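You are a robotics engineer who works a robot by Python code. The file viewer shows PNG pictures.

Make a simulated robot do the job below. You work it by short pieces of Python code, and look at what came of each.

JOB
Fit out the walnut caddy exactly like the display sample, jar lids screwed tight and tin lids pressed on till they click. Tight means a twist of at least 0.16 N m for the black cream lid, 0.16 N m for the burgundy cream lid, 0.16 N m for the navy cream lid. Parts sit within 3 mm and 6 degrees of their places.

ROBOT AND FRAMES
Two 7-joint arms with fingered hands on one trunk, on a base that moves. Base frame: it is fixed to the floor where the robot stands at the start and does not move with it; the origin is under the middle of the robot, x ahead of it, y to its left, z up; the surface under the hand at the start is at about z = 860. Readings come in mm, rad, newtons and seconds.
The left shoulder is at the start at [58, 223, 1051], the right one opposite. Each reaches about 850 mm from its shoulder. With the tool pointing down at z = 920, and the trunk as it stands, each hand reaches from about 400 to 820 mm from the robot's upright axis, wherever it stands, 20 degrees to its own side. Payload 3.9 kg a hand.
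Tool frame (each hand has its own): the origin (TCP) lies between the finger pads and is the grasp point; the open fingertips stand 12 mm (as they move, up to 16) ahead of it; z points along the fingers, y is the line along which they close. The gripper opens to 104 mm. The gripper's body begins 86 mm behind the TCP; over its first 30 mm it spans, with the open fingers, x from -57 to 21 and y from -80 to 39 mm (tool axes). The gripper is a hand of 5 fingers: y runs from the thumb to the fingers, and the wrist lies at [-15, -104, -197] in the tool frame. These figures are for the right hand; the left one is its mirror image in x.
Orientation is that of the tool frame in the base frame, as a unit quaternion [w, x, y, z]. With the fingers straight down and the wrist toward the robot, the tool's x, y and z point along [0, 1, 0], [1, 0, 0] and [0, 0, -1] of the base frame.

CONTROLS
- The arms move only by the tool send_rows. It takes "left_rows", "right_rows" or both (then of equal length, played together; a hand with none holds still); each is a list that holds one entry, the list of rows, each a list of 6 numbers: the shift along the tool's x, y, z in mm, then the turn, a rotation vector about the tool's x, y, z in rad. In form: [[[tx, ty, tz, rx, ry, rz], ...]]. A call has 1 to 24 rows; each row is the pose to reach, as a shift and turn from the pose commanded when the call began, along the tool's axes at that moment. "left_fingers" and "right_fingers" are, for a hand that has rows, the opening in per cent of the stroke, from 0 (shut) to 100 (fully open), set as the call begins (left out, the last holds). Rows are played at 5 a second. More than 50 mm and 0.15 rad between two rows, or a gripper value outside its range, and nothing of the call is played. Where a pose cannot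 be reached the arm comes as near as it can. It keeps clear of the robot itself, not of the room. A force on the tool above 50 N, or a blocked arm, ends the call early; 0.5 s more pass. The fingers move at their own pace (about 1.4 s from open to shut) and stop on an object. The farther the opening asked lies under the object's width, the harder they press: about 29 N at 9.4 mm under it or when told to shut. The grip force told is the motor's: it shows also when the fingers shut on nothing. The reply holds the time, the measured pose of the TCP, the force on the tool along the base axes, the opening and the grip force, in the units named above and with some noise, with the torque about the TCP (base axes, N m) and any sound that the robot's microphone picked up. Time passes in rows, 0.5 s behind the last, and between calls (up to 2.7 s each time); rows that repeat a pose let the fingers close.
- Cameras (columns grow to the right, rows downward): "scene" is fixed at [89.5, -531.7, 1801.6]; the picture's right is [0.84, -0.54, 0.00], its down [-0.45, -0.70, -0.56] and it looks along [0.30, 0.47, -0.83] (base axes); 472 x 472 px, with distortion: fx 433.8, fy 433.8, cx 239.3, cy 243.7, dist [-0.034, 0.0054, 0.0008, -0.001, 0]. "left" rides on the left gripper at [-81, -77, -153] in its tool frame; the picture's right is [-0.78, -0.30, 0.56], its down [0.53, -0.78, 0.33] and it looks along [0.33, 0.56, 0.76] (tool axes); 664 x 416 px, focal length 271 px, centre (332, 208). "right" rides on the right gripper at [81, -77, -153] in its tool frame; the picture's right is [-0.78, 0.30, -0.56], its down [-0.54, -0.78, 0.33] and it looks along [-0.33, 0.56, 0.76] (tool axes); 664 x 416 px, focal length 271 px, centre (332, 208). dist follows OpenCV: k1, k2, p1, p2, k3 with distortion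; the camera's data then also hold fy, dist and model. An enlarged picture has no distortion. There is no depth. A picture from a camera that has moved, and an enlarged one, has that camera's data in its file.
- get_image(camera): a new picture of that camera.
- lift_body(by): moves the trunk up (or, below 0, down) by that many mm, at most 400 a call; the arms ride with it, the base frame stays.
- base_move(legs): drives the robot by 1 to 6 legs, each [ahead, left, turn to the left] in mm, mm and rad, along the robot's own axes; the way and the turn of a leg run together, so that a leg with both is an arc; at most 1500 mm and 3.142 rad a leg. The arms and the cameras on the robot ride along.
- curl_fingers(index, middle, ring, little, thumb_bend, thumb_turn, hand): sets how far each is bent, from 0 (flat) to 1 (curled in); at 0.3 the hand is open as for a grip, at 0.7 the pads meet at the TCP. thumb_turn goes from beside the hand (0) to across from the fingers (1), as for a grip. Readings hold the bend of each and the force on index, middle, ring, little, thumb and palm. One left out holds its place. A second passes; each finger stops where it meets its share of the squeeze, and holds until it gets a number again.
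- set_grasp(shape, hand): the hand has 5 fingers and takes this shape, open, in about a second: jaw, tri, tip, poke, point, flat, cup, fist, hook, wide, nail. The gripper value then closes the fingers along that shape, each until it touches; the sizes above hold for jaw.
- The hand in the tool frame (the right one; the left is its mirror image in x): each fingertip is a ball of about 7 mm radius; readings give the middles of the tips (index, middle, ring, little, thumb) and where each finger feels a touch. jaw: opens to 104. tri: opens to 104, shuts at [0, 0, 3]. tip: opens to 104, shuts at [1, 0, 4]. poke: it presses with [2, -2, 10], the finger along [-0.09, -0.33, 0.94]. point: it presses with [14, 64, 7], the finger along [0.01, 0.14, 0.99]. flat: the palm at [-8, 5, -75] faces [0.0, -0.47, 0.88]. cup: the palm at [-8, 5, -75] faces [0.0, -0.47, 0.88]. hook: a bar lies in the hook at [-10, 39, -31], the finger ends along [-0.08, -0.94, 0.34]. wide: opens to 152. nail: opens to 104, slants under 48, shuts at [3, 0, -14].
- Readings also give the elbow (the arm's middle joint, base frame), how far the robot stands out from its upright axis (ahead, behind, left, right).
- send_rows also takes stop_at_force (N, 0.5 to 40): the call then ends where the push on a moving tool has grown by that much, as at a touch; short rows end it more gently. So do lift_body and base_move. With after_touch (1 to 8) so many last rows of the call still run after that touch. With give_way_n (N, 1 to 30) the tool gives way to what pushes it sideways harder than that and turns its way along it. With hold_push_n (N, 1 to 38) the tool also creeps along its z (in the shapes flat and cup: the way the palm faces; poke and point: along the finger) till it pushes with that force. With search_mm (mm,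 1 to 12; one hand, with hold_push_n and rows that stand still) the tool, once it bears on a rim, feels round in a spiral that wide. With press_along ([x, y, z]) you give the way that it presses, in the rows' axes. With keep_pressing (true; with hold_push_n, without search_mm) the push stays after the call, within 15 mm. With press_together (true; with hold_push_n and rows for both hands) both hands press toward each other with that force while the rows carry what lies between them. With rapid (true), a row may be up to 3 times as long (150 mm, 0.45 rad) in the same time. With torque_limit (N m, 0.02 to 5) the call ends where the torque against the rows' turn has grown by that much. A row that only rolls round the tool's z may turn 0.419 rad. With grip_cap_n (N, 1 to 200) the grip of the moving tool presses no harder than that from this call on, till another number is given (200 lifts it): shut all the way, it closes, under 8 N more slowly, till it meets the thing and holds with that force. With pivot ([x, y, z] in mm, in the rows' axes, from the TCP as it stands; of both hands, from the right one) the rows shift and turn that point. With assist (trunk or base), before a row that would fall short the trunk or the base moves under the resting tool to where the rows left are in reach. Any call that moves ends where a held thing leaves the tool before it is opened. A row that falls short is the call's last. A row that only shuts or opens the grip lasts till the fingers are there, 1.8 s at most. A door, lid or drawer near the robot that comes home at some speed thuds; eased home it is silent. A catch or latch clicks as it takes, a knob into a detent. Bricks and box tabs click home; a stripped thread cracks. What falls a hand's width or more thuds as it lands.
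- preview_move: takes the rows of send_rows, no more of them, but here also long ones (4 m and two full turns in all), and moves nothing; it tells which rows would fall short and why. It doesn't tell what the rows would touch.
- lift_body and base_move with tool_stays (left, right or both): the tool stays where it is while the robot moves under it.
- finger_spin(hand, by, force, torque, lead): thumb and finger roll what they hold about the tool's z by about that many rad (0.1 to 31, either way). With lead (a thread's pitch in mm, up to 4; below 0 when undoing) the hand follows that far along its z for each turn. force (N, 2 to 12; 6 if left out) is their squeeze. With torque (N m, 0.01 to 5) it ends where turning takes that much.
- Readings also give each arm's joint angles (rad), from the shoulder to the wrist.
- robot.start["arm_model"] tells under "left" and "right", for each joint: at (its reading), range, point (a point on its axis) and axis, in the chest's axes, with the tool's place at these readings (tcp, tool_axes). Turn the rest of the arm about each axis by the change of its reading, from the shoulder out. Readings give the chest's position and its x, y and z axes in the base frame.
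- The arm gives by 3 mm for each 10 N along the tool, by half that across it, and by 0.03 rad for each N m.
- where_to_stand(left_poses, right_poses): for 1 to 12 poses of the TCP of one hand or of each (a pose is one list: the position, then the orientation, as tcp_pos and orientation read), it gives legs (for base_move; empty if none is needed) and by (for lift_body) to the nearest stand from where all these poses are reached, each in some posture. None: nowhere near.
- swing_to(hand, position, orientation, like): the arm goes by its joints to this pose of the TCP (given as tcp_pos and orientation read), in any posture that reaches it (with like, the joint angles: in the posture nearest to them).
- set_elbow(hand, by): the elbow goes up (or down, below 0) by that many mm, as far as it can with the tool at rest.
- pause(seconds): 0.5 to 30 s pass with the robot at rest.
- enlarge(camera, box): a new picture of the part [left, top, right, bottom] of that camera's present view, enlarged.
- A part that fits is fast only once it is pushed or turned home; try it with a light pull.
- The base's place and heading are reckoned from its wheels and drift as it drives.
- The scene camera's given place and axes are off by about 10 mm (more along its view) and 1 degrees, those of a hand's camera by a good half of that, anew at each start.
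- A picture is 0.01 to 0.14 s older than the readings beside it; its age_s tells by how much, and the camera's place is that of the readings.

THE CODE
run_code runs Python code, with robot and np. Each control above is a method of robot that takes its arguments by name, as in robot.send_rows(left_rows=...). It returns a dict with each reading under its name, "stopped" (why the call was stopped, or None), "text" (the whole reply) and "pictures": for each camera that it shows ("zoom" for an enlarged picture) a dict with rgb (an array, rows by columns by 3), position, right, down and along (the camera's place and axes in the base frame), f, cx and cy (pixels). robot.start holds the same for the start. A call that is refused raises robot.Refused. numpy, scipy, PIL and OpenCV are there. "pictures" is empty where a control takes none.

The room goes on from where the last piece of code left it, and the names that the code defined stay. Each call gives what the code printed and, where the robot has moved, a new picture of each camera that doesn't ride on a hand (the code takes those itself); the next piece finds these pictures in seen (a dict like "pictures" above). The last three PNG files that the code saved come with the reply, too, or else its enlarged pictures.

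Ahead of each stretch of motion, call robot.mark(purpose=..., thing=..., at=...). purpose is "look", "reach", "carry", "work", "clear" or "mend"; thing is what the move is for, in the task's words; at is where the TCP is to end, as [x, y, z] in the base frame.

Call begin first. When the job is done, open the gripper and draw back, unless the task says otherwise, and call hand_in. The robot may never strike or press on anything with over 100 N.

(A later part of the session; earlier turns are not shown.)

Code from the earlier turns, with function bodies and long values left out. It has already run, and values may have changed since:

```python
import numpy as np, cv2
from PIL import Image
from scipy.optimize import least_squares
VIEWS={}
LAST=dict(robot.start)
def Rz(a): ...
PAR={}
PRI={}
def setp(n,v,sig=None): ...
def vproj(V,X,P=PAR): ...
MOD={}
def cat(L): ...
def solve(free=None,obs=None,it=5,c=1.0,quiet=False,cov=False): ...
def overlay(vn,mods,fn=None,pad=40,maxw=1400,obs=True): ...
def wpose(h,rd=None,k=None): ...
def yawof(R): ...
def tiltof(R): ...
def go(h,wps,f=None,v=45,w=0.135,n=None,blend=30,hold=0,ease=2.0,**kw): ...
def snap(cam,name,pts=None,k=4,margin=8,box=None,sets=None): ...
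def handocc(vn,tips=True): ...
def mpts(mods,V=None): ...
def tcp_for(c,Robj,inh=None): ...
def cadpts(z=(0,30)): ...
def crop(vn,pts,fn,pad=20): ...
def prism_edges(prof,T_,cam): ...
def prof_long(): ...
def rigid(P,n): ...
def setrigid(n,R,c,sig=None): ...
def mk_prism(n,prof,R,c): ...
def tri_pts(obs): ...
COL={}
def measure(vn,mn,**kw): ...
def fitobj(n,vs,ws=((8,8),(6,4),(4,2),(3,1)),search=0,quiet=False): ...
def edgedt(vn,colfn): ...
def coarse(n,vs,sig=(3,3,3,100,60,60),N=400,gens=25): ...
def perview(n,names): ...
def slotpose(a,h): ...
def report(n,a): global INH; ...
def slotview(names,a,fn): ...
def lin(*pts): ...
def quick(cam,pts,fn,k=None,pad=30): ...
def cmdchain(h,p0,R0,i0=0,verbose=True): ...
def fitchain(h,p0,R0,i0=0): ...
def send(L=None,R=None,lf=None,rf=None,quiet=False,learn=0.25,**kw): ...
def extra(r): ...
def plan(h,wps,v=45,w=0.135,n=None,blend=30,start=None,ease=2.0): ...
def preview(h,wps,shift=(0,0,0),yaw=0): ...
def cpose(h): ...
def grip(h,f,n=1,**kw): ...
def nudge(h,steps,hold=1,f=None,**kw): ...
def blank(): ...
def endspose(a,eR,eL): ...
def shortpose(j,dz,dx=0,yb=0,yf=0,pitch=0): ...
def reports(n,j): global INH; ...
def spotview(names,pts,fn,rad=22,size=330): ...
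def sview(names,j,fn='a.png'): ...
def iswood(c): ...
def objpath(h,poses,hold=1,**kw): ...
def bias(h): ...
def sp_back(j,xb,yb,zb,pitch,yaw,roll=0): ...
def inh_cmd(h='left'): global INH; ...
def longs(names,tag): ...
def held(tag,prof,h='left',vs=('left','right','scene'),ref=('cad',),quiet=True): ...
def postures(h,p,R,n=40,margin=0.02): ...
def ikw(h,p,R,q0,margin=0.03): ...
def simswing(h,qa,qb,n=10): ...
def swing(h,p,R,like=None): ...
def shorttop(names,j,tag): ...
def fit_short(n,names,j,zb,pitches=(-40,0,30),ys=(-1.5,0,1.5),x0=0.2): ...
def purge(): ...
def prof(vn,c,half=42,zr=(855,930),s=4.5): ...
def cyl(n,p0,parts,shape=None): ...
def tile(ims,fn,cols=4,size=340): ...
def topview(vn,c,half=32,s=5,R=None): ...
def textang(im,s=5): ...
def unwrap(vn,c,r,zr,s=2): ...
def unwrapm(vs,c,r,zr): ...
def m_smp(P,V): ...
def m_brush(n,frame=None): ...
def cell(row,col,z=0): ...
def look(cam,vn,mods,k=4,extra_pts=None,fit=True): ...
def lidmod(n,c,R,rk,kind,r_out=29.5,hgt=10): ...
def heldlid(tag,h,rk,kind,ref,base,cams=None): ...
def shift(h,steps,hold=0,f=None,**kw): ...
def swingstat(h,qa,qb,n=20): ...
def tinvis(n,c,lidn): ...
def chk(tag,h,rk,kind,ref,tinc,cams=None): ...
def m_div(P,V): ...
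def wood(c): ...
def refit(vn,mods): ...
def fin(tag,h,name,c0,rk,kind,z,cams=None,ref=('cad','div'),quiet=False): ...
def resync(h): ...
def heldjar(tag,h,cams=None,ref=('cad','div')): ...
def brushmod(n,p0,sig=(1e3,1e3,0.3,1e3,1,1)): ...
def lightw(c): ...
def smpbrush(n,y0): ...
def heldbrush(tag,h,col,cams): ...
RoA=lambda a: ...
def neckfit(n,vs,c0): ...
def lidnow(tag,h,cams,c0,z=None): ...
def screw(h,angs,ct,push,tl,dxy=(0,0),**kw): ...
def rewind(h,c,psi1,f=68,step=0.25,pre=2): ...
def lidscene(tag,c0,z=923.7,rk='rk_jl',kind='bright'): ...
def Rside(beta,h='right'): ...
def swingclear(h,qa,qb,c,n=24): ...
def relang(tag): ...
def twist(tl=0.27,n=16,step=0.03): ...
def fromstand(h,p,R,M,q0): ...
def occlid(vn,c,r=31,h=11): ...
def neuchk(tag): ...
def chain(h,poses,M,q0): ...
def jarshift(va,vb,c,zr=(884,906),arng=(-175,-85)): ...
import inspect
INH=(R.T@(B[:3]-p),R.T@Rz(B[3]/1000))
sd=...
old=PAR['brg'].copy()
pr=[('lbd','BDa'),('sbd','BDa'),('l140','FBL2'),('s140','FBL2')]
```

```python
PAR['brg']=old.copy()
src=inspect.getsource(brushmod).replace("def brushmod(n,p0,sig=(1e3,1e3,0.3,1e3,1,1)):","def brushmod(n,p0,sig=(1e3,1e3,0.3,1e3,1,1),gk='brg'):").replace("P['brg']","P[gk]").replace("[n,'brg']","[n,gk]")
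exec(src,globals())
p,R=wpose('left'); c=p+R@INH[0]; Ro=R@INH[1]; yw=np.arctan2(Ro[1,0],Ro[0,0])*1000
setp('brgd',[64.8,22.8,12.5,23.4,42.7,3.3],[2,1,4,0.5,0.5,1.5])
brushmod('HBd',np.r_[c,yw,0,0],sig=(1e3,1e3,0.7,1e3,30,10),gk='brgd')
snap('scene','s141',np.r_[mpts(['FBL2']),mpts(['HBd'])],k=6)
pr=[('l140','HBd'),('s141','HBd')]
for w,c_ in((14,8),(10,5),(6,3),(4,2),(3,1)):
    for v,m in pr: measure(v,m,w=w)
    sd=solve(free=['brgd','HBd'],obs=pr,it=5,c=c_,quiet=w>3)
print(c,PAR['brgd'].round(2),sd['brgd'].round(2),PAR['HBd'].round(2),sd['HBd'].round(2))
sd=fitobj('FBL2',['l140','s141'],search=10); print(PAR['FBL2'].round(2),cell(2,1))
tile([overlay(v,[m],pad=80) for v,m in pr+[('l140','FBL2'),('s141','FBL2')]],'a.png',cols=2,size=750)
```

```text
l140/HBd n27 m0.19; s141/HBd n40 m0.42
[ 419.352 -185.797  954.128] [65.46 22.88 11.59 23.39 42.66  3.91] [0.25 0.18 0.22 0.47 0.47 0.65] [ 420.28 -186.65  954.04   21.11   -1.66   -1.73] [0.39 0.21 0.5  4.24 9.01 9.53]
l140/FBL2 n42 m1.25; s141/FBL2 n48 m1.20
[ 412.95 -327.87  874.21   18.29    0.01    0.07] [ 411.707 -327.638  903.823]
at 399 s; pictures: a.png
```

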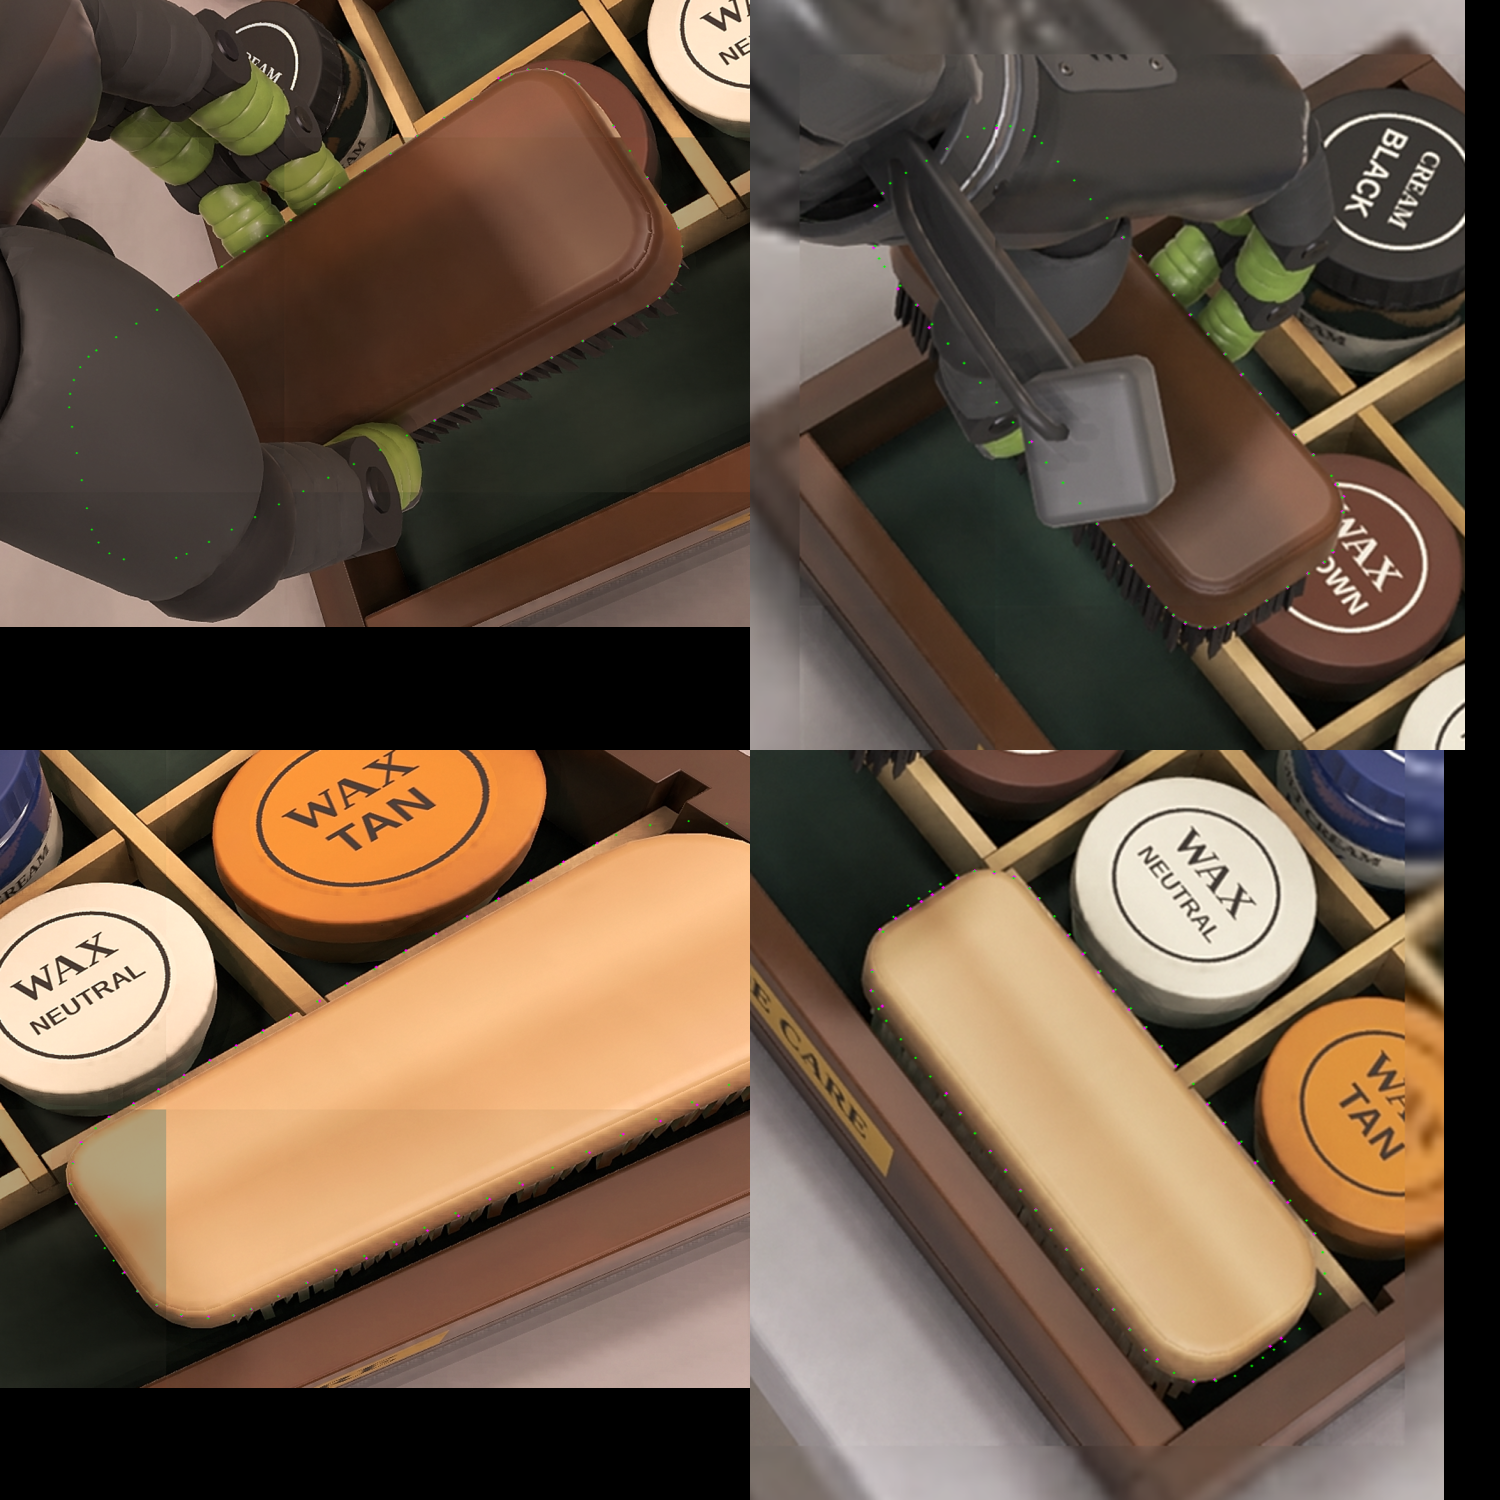

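```python
print(PAR['smp'])
setp('brgl',[64,22,16,26,42.7,5],[2,1.5,4,3,1.5,3])
brushmod('FBL3',[412,-328,874,15,0,0],gk='brgl'); COL['FBL3']=lightw
pr=[('l140','FBL3'),('s141','FBL3')]
for w,c_ in((14,8),(10,5),(6,3),(4,2),(3,1),(3,1)):
    for v,m in pr: measure(v,m,w=w)
    sd=solve(free=['brgl','FBL3'],obs=pr,it=5,c=c_,quiet=w>3)
print(PAR['brgl'].round(2),sd['brgl'].round(2),PAR['FBL3'].round(2),sd['FBL3'].round(2))
tile([overlay(v,[m],pad=80) for v,m in pr],'a.png',cols=2,size=750)
```

```text
[ 834.167   51.939  967.545    3.809   -0.836 -525.461]
l140/FBL3 n34 m0.75; s141/FBL3 n56 m1.01
l140/FBL3 n38 m0.61; s141/FBL3 n59 m1.06
[65.36 26.16 18.64 40.71 43.5  11.15] [0.17 0.15 0.33 1.37 1.11 1.65] [ 411.8  -327.7   874.18   12.37    0.1     0.03] [0.11 0.09 0.29 1.3  0.98 1.  ]
at 399 s; pictures: a.png
```

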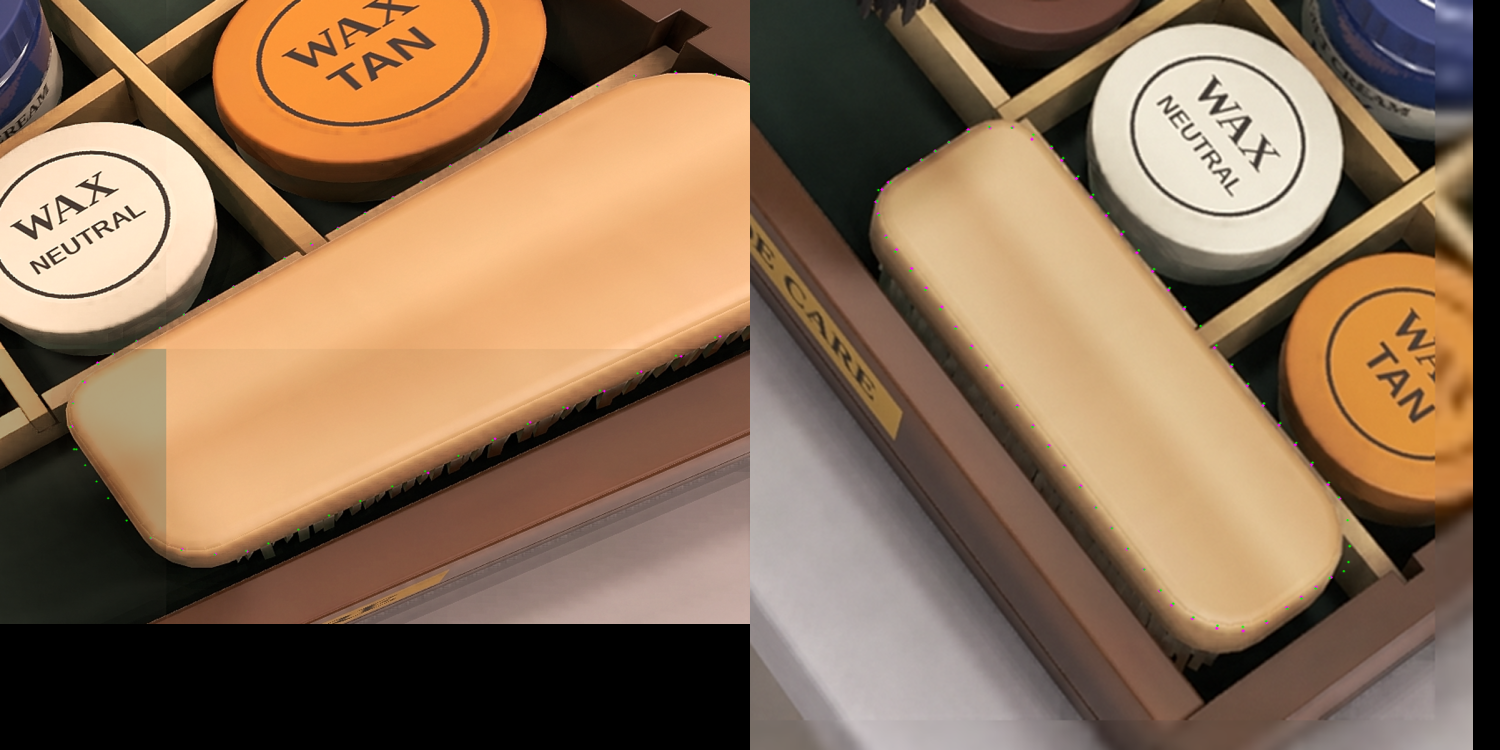

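```python
X=mpts(['FBL2'])
for vn,fn in(('l140','a.png'),('s141','b.png')):
    V=VIEWS[vn]; uv=vproj(V,X); x0,y0=np.maximum(uv.min(0)-60,0).astype(int); x1,y1=(uv.max(0)+60).astype(int)
    im=V['rgb'][y0:y1,x0:x1]; k=1.5 if vn=='l140' else 2.5
    print(vn,x0,y0,k); Image.fromarray(cv2.resize(im,None,fx=k,fy=k,interpolation=cv2.INTER_CUBIC)).save(fn)
```

```text
l140 1823 446 1.5
s141 1704 1866 2.5
at 399 s; pictures: a.png, b.png
```

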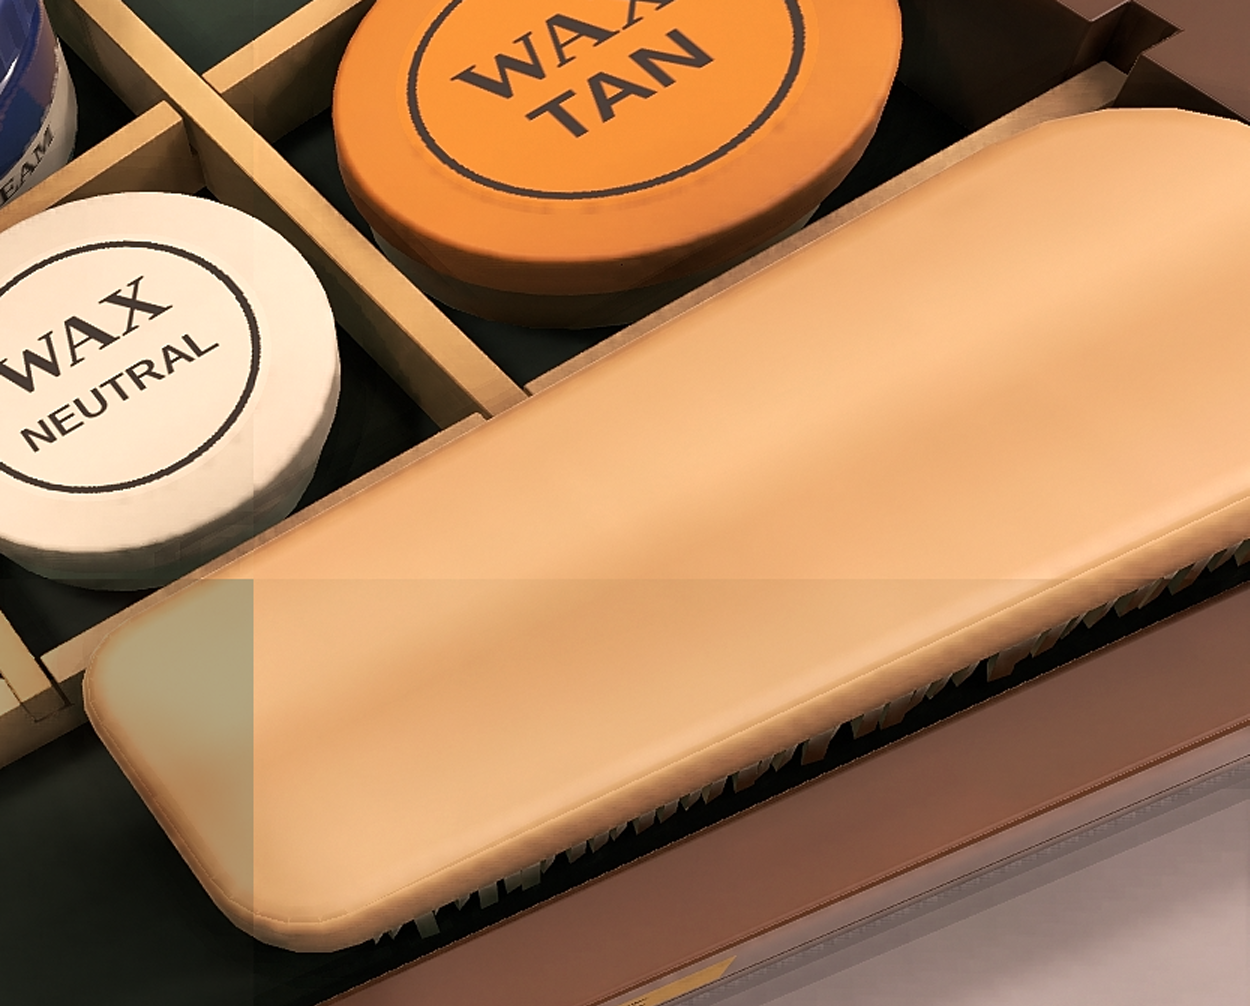

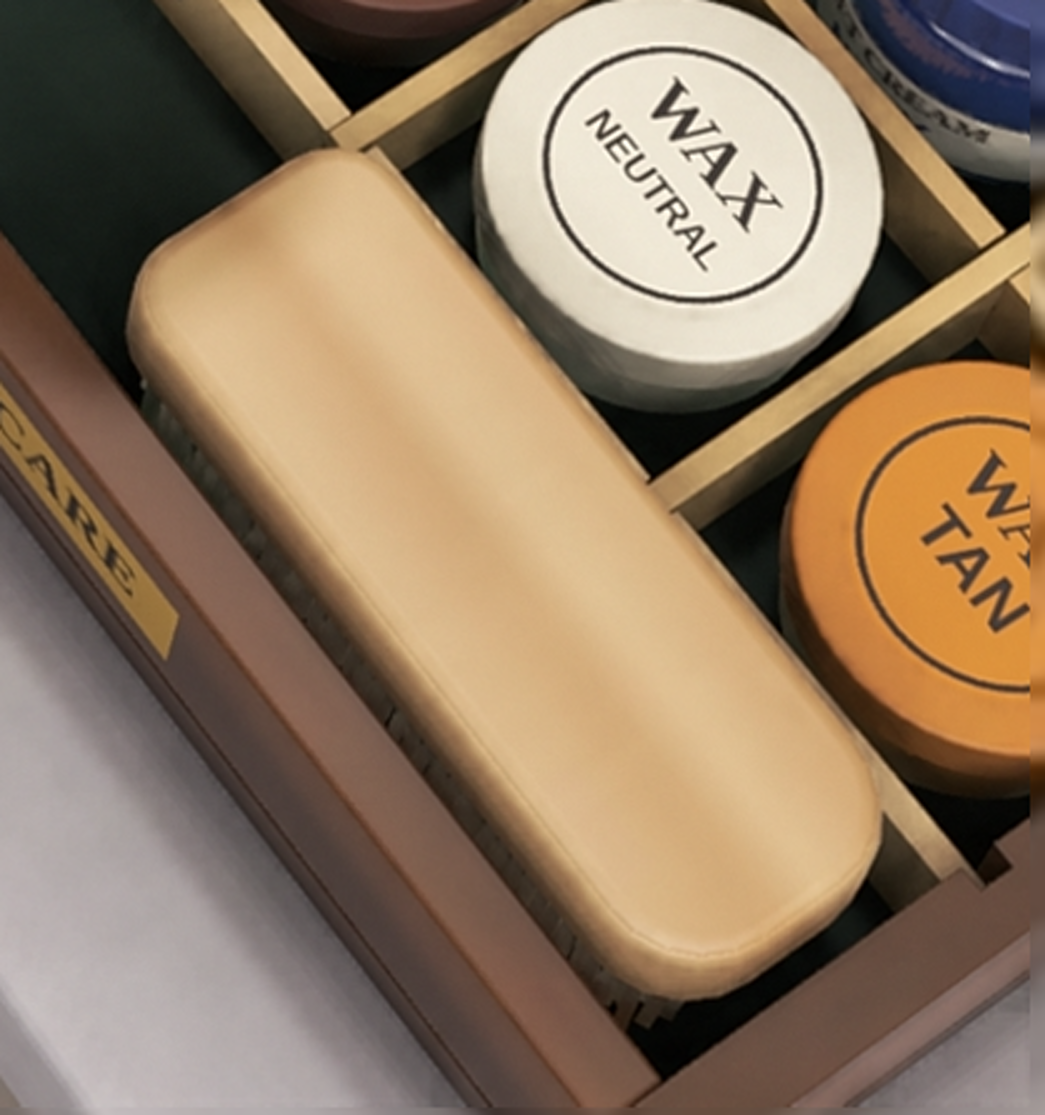

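```python
from scipy.spatial import ConvexHull
def brush_cloud(g,R,o):
    a,b,rc,z0,z1,rf=g; P=[]
    for s in(-1,1):
        for u in(-1,1):
            for t in np.radians(np.linspace(0,90,13)):
                C=np.array([s*(b-rc),u*(a-rc)]); N=np.array([s*np.cos(t),u*np.sin(t)])
                for ph in np.radians(np.linspace(0,90,7)):
                    q=C+(rc-rf+rf*np.cos(ph))*N; P.append([*q,z1-rf+rf*np.sin(ph)]); P.append([*q,z0+rf-rf*np.sin(ph)])
    return np.array(P)@R.T+o
def hulld(V,X,uv):
    E=ConvexHull(vproj(V,X)).equations; return (uv@E[:,:2].T+E[:,2]).max(1)
L_=np.array([(200,578),(400,466),(520,401),(700,303),(900,196),(1000,143),(1060,119),(1140,108),(1200,112),(1245,121),(120,632),(95,660),(84,695),(95,730),(130,783),(170,845),(205,897),(240,930),(290,950),(340,950),(420,914),(600,833),(800,743),(1000,651),(1200,560)],float)
S_=np.array([(290,160),(325,149),(365,155),(395,180),(650,483),(675,512),(878,790),(882,830),(868,875),(845,910),(800,945),(760,975),(720,996),(680,1000),(640,992),(610,972),(540,882),(400,705),(300,580),(200,452),(140,372),(126,335),(135,280),(160,245),(220,207),(260,180)],float)
L_=(L_+0.5)/1.5-0.5+[1823,446]; S_=(S_+0.5)/2.5-0.5+[1704,1866]
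def res(x):
    X=brush_cloud(x[3:9],Rz(x[2]/1000),np.r_[x[:2],874.0])
    return np.r_[hulld(VIEWS['l140'],X,L_)/2,hulld(VIEWS['s141'],X,S_)/1.2,(x[3:9]-[65,23,12,24,42.7,4])/[3,3,4,4,3,2]]
o=least_squares(res,[412,-328,15,65,23,12,24,42.7,4.],loss='soft_l1',diff_step=1e-4); print(o.x.round(2),o.fun.round(1))
```

```text
[ 411.89 -327.13    8.86   64.15   23.14   13.56   24.3    40.87    4.01] [ 0.7  1.2  0.9  0.5 -0.4 -1.  -1.3 -1.2 -0.4  1.6 -1.2 -0.1  0.8 -0.9 -1.3 -0.4  0.1  0.9  1.4  1.  -0.7 -0.4  0.  -0.2 -0.1 -0.2  1.   1.4 -0.4  1.5  1.9
 -1.9 -1.8 -0.7  0.7  1.4  1.8  0.3 -1.  -0.6 -0.7 -1.2 -0.4  0.4  0.6  0.4  1.3  1.  -0.3 -1.2 -0.9 -0.3  0.   0.4  0.1 -0.6  0. ]
at 399 s; pictures: none, as the robot has not moved
```

```python
Rs_,cs_=rigid(PAR,'smp')
Xs=np.array([[x,y,z] for x in(-100,-40) for y in np.linspace(-145,145,9) for z in(-10,15)])@Rs_.T+cs_
snap('scene','s142',Xs,k=6); snap('left','l142',Xs,k=6); PAR['v_l142']=PAR['v_l140'].copy(); PRI['v_l142']=PRI['v_l140']
CR={}
for vn,fn,k in(('s142','a.png',2.5),('l142','b.png',1.3)):
    V=VIEWS[vn]; uv=vproj(V,Xs); x0,y0=np.maximum(uv.min(0)-20,0).astype(int); x1,y1=(uv.max(0)+20).astype(int)
    im=np.clip(V['rgb'][y0:y1,x0:x1].astype(float)*1.25,0,255).astype(np.uint8); CR[vn]=(x0,y0,k)
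    print(vn,x0,y0,k); Image.fromarray(cv2.resize(im,None,fx=k,fy=k,interpolation=cv2.INTER_CUBIC)).save(fn)
```

```text
s142 1741 739 2.5
l142 841 512 1.3
at 399 s; pictures: a.png, b.png
```

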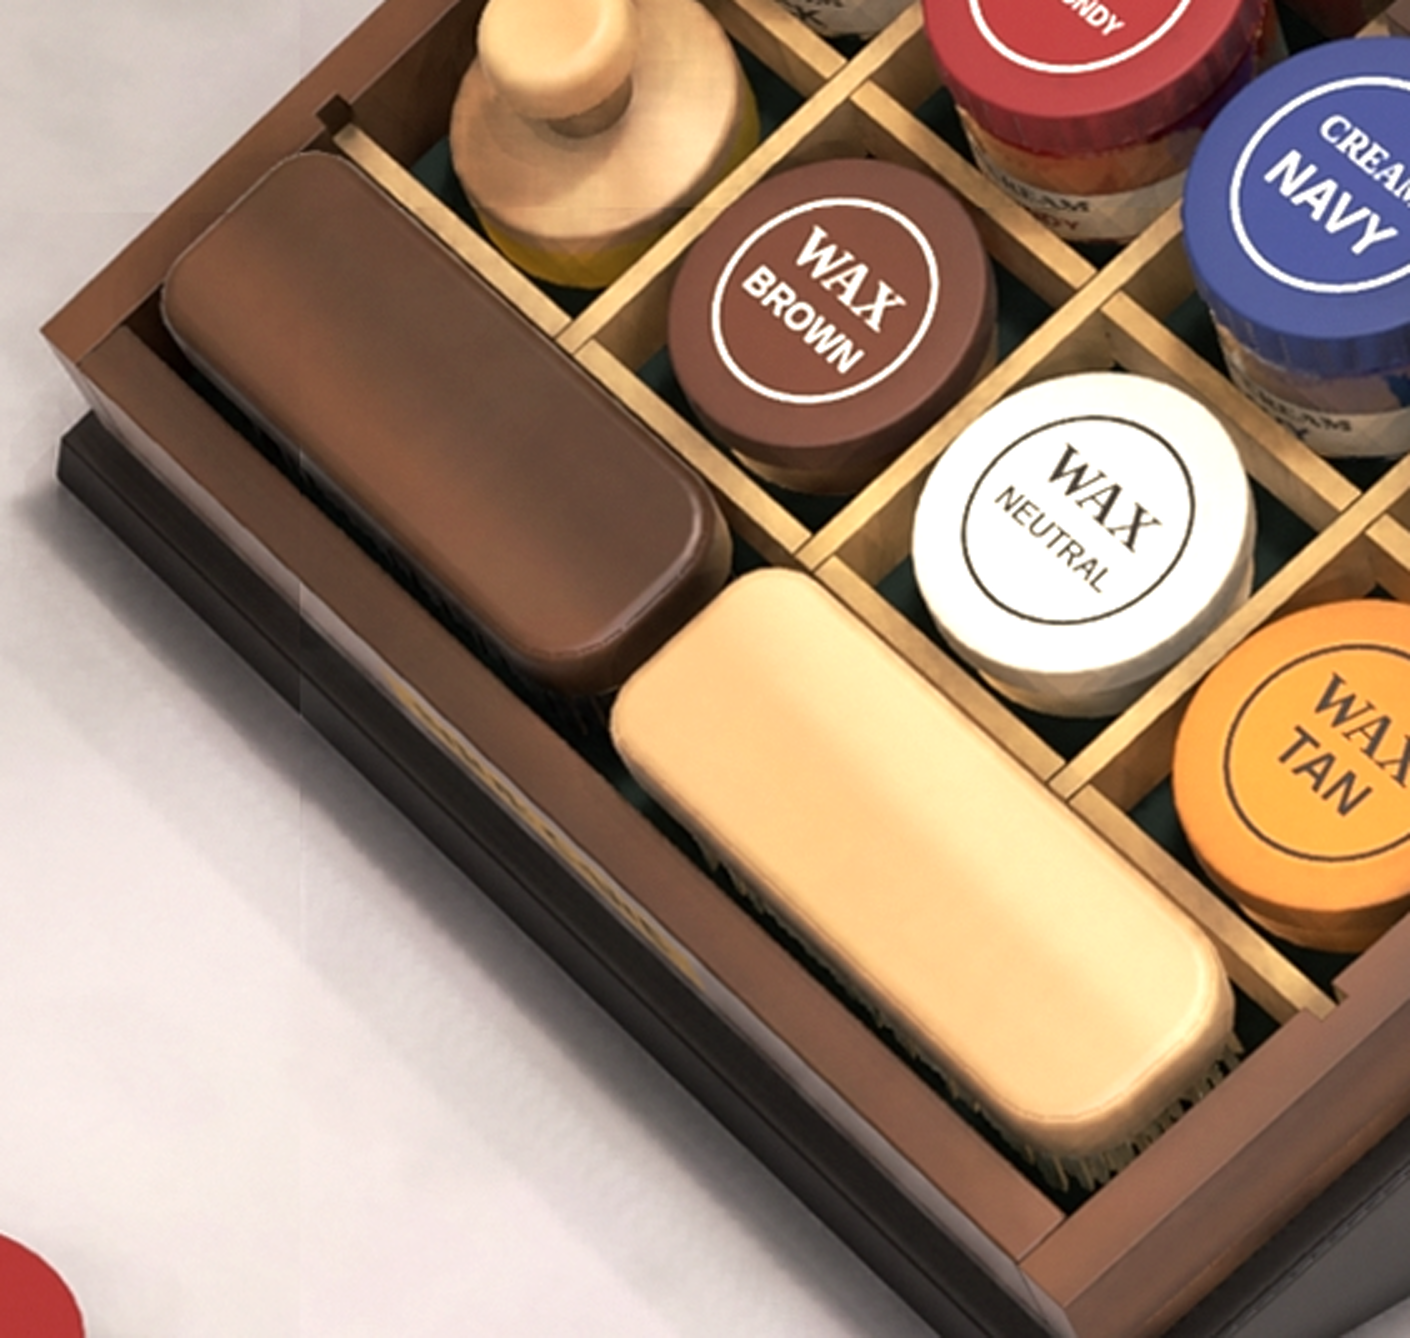

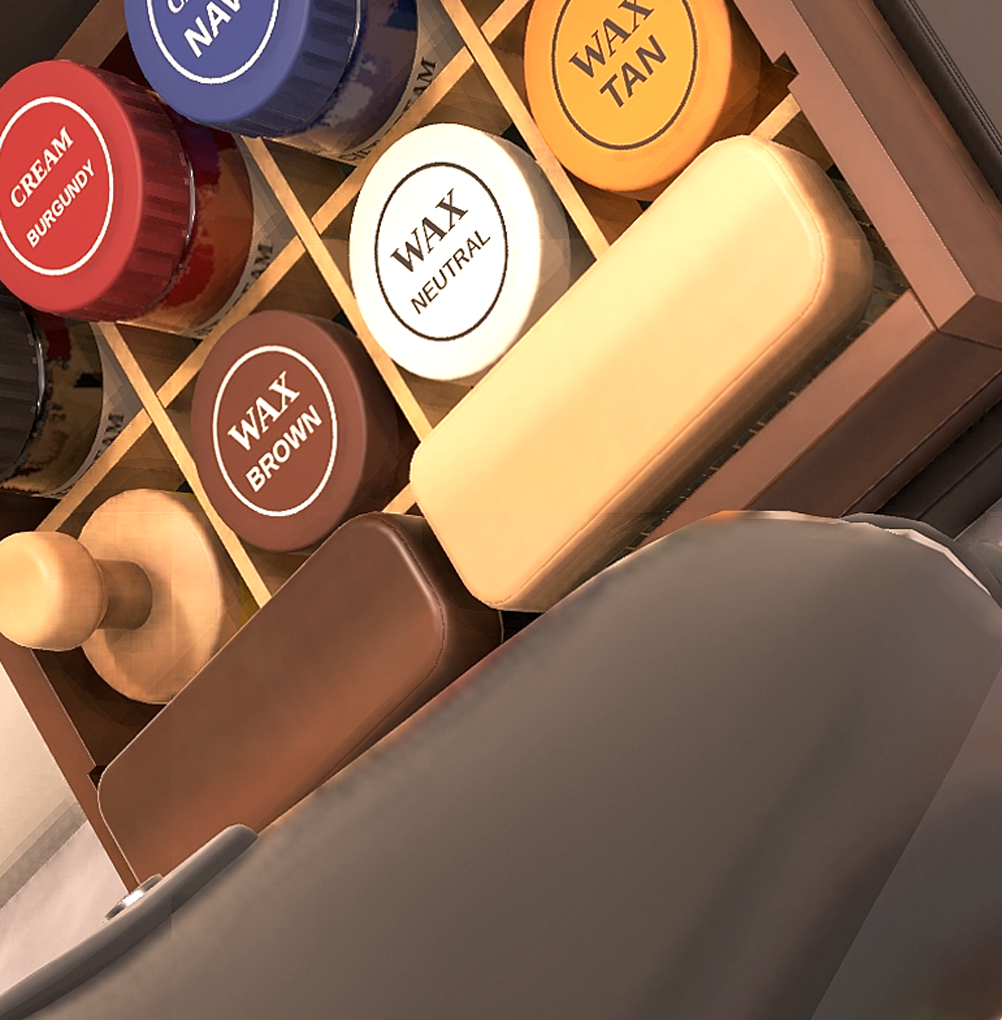

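```python
def cv_(vn,pts): x0,y0,k=CR[vn]; return (np.array(pts,float)+0.5)/k-0.5+[x0,y0]
D={'dark':{'s142':[(285,160),(315,150),(345,160),(400,207),(500,290),(600,378),(680,452),(715,495),(731,545),(722,590),(230,210),(175,262),(161,300),(170,335),(220,388),(500,650),(545,687),(585,697)],
 'l142':[(345,522),(375,512),(280,590),(200,668),(130,742),(103,778),(100,810),(115,850),(501,630)]},
 'light':{'s142':[(740,578),(775,567),(810,577),(900,655),(1000,745),(1100,833),(1190,915),(1222,960),(1234,1010),(1222,1055),(1170,1108),(1130,1143),(1085,1158),(1040,1145),(980,1092),(880,995),(780,902),(680,812),(622,755),(610,715),(625,682),(680,630)],
 'l142':[(712,145),(745,135),(790,150),(825,175),(860,235),(873,275),(860,320),(800,380),(700,478),(640,537),(500,609),(475,595),(440,542),(413,490),(413,460),(430,432),(520,340),(620,238)]}}
for nm,y0,g in(('dark',67,PAR['brgd']),('light',-67,o.x[3:9])):
  for sg in (0.02,1):
    def res2(x):
        X=brush_cloud(x[3:9],Rs_@Rz(x[2]/1000),cs_+Rs_@np.r_[x[:2],-29.8])
        return np.r_[np.concatenate([hulld(VIEWS[vn],X,cv_(vn,p_))/1.2 for vn,p_ in D[nm].items()]),(x[3:9]-g)/(sg*np.array([2,2,2,2,2,1]))]
    o2=least_squares(res2,np.r_[-69,y0,1,g],loss='soft_l1',diff_step=1e-4); print(nm,o2.x.round(2),np.abs(o2.fun).mean().round(2))
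print(PAR['cad'],[ (k,PAR[k].round(2)) for k in MOD['cad'][0]])
```

```text
dark [-69.05  66.35   0.62  65.43  22.85  11.6   23.4   42.65   3.91] 1.78
dark [-68.55  68.61   2.6   63.91  23.14  14.42  22.01  41.54   4.03] 0.74
light [-68.63 -66.18  -7.43  64.17  23.16  13.56  24.28  40.88   4.01] 1.26
light [-67.87 -65.26   3.09  63.62  22.49  13.42  20.29  40.9    3.76] 0.89
[ 479.716 -259.631   14.687  903.823] [('cad', array([ 479.72, -259.63,   14.69,  903.82])), ('cads', array([107.84, 147.32,  11.79,  29.52, -39.47,  68.95,   5.95,   3.99,  31.82]))]
at 399 s; pictures: none, as the robot has not moved
```

```python
p,R=wpose('left'); cB=np.array([420.3,-187.4,954.04]); INH=(R.T@(cB-p),R.T@Rz(0.020))
tgt=cell(2,0)+[0,0.3,0]
p1,R1=tcp_for([tgt[0],tgt[1],884],Rz(0.0147)); print(p1,yawof(R1),tiltof(R1))
r=go('left',[(p1+[0,0,45],R1),(p1,R1)],v=22,blend=15,learn=0)
p,R=wpose('left'); c=p+R@INH[0]; print(c-tgt)
```

```text
[ 410.335 -192.828  923.16 ] 0.6463794128171313 [-1.412 -1.416]
  | left_touch: [[-8.9, 22.1, 3.2], [8.7, 21.3, 4.3], -, -, [0.5, -24.0, 2.6]]
left t=400.1 p=[ 409.57 -193.44  923.1 ] yaw=0.79 tilt=[-1.4 -1.4] F=[-1.4, -0.5, -1.0] M=[0.02, -0.03, 0.03] w=37.9 gf=14.4 ff=[6.6, 6.6, 0.0, 0.0, 13.3, 0.0] q=[2.21, 0.58, -1.75, 2.44, 1.32, -1.61, 2.04]
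   rows 6 meas-cmd [-0.76 -0.61 -0.06] [ 0.  -0.   2.5]
[ -0.762  -0.61  -19.883]
at 400 s; pictures: scene
```

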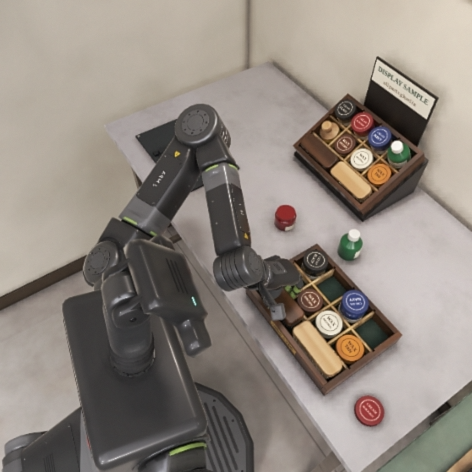

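```python
p,R=wpose('left'); c=p+R@INH[0]
PAR['brgd'][0]=64.7; 
brushmod('HBd2',np.r_[c,16,0,0],sig=(1e3,1e3,0.5,1e3,10,10),gk='brgd')
snap('left','l143',np.r_[mpts(['HBd2']),mpts(['cad'])],k=4); handocc('l143'); refit('l143',['cad','div'])
snap('scene','s143',mpts(['HBd2']),k=6)
sd=fitobj('HBd2',['l143','s143']); print(PAR['HBd2'].round(2),sd['HBd2'].round(2),'offset',PAR['HBd2'][:2]-tgt[:2])
tile([overlay(v,['HBd2'],pad=120) for v in('l143','s143')],'a.png',cols=2,size=750)
```

```text
l143 [-0.1 -0.2  0.6  3.4 -3.1 -0.7] ['cad n66 m0.67', 'div n72 m0.78']
l143/HBd2 n28 m0.35; s143/HBd2 n43 m1.88
[ 409.56 -194.06  884.43   13.87  -16.33   -1.96] [0.34 0.2  0.29 2.9  5.82 8.96] offset [-0.176 -0.707]
at 400 s; pictures: a.png
```

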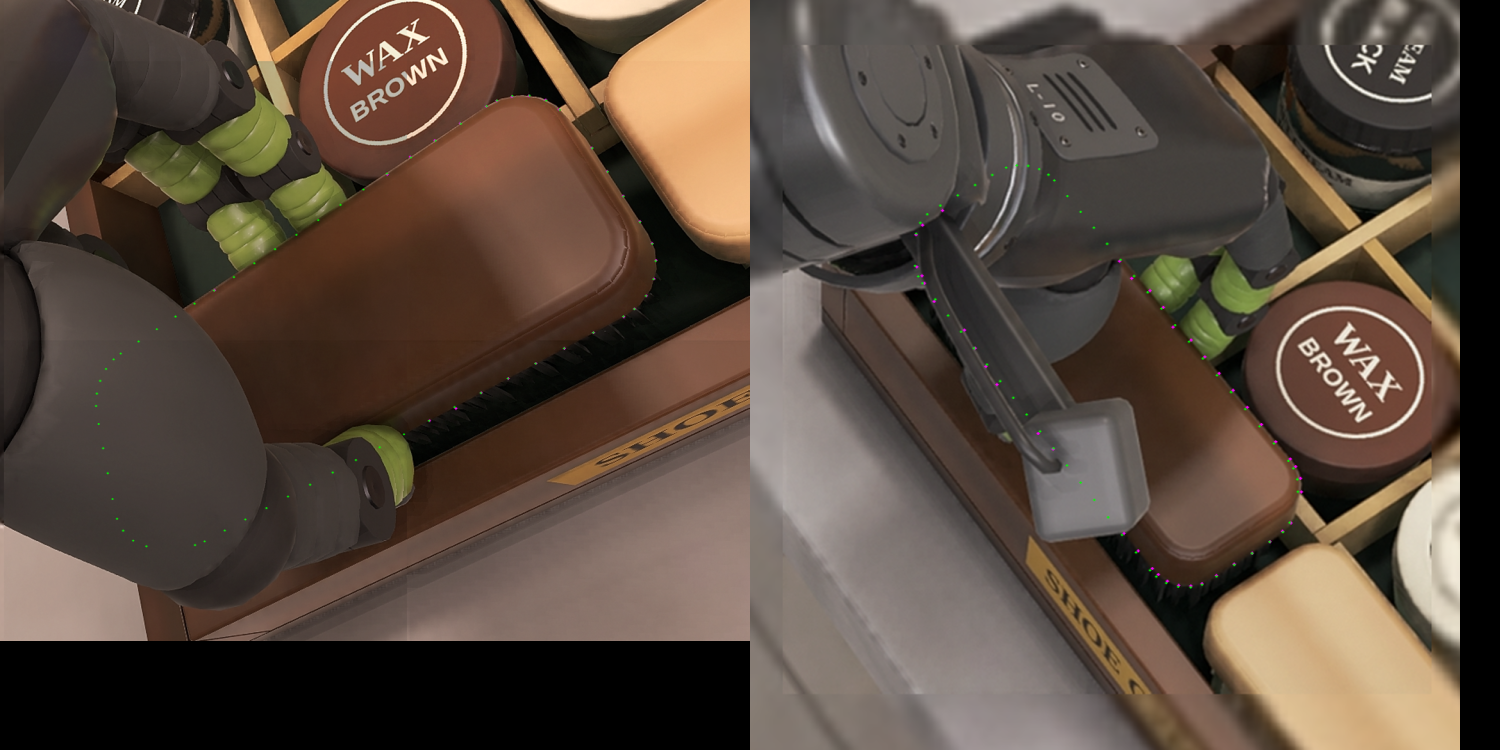

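```python
r=shift('left',lin(([0.2,0.6,-5],1),([0.2,0.6,-9],1)),stop_at_force=2.5)
```

```text
STOPPED: stopped in row 2 (left hand): the force on the tool changed by as much as was asked; the commanded pose now lies on the row's line, as far along as the tool got
  | left_touch: [[-8.4, 21.9, 3.4], [8.8, 21.3, 4.4], -, -, [0.1, -24.0, 4.7]]
  | stopped in row 2 (left hand): the force on the tool changed by as much as was asked; the commanded pose now lies on the row's line, as far along as the tool got
left t=401.3 p=[ 411.78 -190.94  917.3 ] yaw=0.95 tilt=[0. 0.] F=[-0.8, -0.6, -0.5] M=[-0.03, 0.07, 0.02] w=37.9 gf=13.9 ff=[6.6, 6.5, 0.0, 0.0, 13.8, 0.0] q=[2.21, 0.57, -1.78, 2.45, 1.3, -1.6, 2.05]
   rows 2 meas-cmd [1.24 1.29 3.14] [1.4 1.4 5.3]
at 401 s; pictures: scene
```

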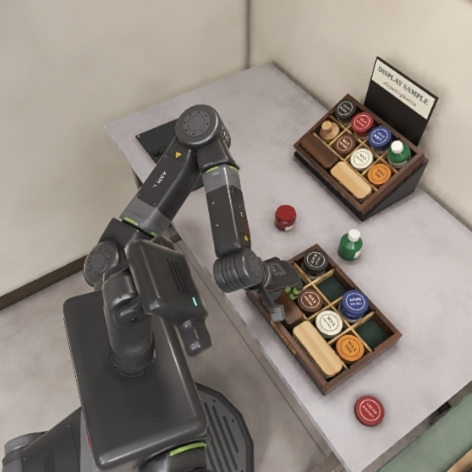

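```python
def dbchk(tag,z=None):
    p,R=wpose('left'); c=p+R@INH[0] if z is None else np.r_[tgt[:2],z]; n='HBd'+tag
    brushmod(n,np.r_[c,16,0,0],sig=(1e3,1e3,0.5,1e3,10,10),gk='brgd')
    snap('left','l'+tag,np.r_[mpts([n]),mpts(['cad'])],k=4); handocc('l'+tag); refit('l'+tag,['cad','div'])
    snap('scene','s'+tag,mpts([n]),k=6)
    sd=fitobj(n,['l'+tag,'s'+tag]); print(PAR[n].round(2),sd[n].round(2),'offset',PAR[n][:2]-tgt[:2],'in tool',R.T@(PAR[n][:3]-p))
    tile([overlay(v,[n],pad=120) for v in('l'+tag,'s'+tag)],'a.png',cols=2,size=750); return n
n=dbchk('144'); print(LAST['text'][:700]); print(cpose('left')[0])
```

```text
l144 [ 0.3 -0.1  0.8  0.2 -0.5  0.9] ['cad n77 m0.46', 'div n81 m1.06']
l144/HBd144 n28 m0.27; s144/HBd144 n38 m0.32
[ 409.85 -192.21  877.27   18.29    3.25    2.59] [0.34 0.2  0.29 2.87 5.93 8.81] offset [0.11  1.146] in tool [-1.231 -1.951 40.035]
time: 401.3
left_tcp_pos: [412.0, -188.6, 917.3]
left_orientation: [0.0, 0.7, 0.714, 0.0]
left_force: [-0.8, -0.6, -0.5]
left_ft_torque: [-0.03, 0.07, 0.02]
left_gripper_width: 37.9
left_finger_force: 13.9
left_shape: tri
left_bend: [0.55, 0.55, 1.0, 1.0, 0.55, 1.0]
left_finger forces: [6.6, 6.5, 0.0, 0.0, 13.8, 0.0]
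left_fingertips: [[-9.9, 25.6, 4.0], [8.9, 25.2, 3.9], [24.8, -5.0, -66.4], [36.7, -5.9, -71.6], [0.4, -29.9, 3.6]]
left_touch: [[-8.4, 21.9, 3.4], [8.8, 21.3, 4.4], -, -, [0.1, -24.0, 4.7]]
left_joint angles: [2.213, 0.574, -1.777, 2.45, 1.3, -1.595, 2.054]
left_elbow: [399.6, 104.9, 1185.3]
right_tcp_pos: [546.6, -619.8, 1060.6]
right_orientation: [-0.351, 0.615, 0.349, 0.613]
[ 411.9   -190.854  917.45 ]
at 401 s; pictures: a.png
```

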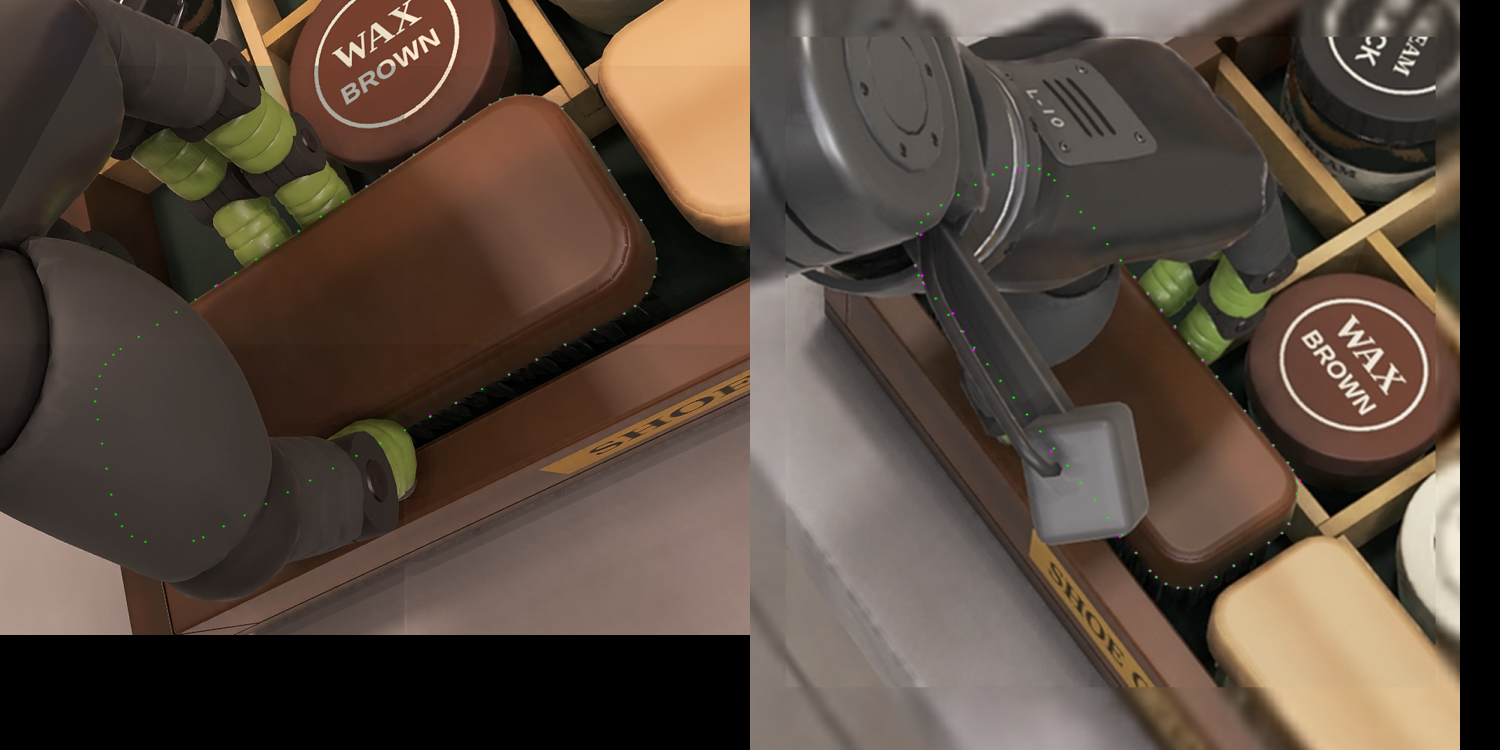

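```python
r=shift('left',lin(([0,-0.6,-2.8],1)),hold=1)
p,R=wpose('left'); print((p+R@INH[0]-tgt).round(2))
n=dbchk('145',z=874.5)
```

```text
| left_touch: [[-9.5, 21.4, 4.6], [9.0, 21.9, 4.4], -, -, [0.5, -27.0, 5.2]]
left t=401.8 p=[ 410.67 -192.64  915.5 ] yaw=0.79 tilt=[-1.4 -1.4] F=[0.8, 1.4, 3.1] M=[-0.01, 0.13, 0.01] w=38.1 gf=13.8 ff=[6.6, 7.3, 0.1, 0.0, 18.5, 0.1] q=[2.21, 0.57, -1.78, 2.45, 1.3, -1.6, 2.06]
   rows 2 meas-cmd [-1.22 -1.19  0.85] [ 0.  -0.   2.5]
[  0.34   0.19 -27.48]
l145 [0.6 0.4 0.2 0.  0.  0.6] ['cad n75 m0.47', 'div n84 m0.96']
l145/HBd145 n29 m0.44; s145/HBd145 n40 m0.48
[ 410.65 -193.27  875.38   -1.4   -20.62   -8.24] [0.34 0.21 0.32 2.96 6.26 9.05] offset [0.913 0.083] in tool [-0.572 -0.087 40.124]
at 402 s; pictures: scene, a.png
```

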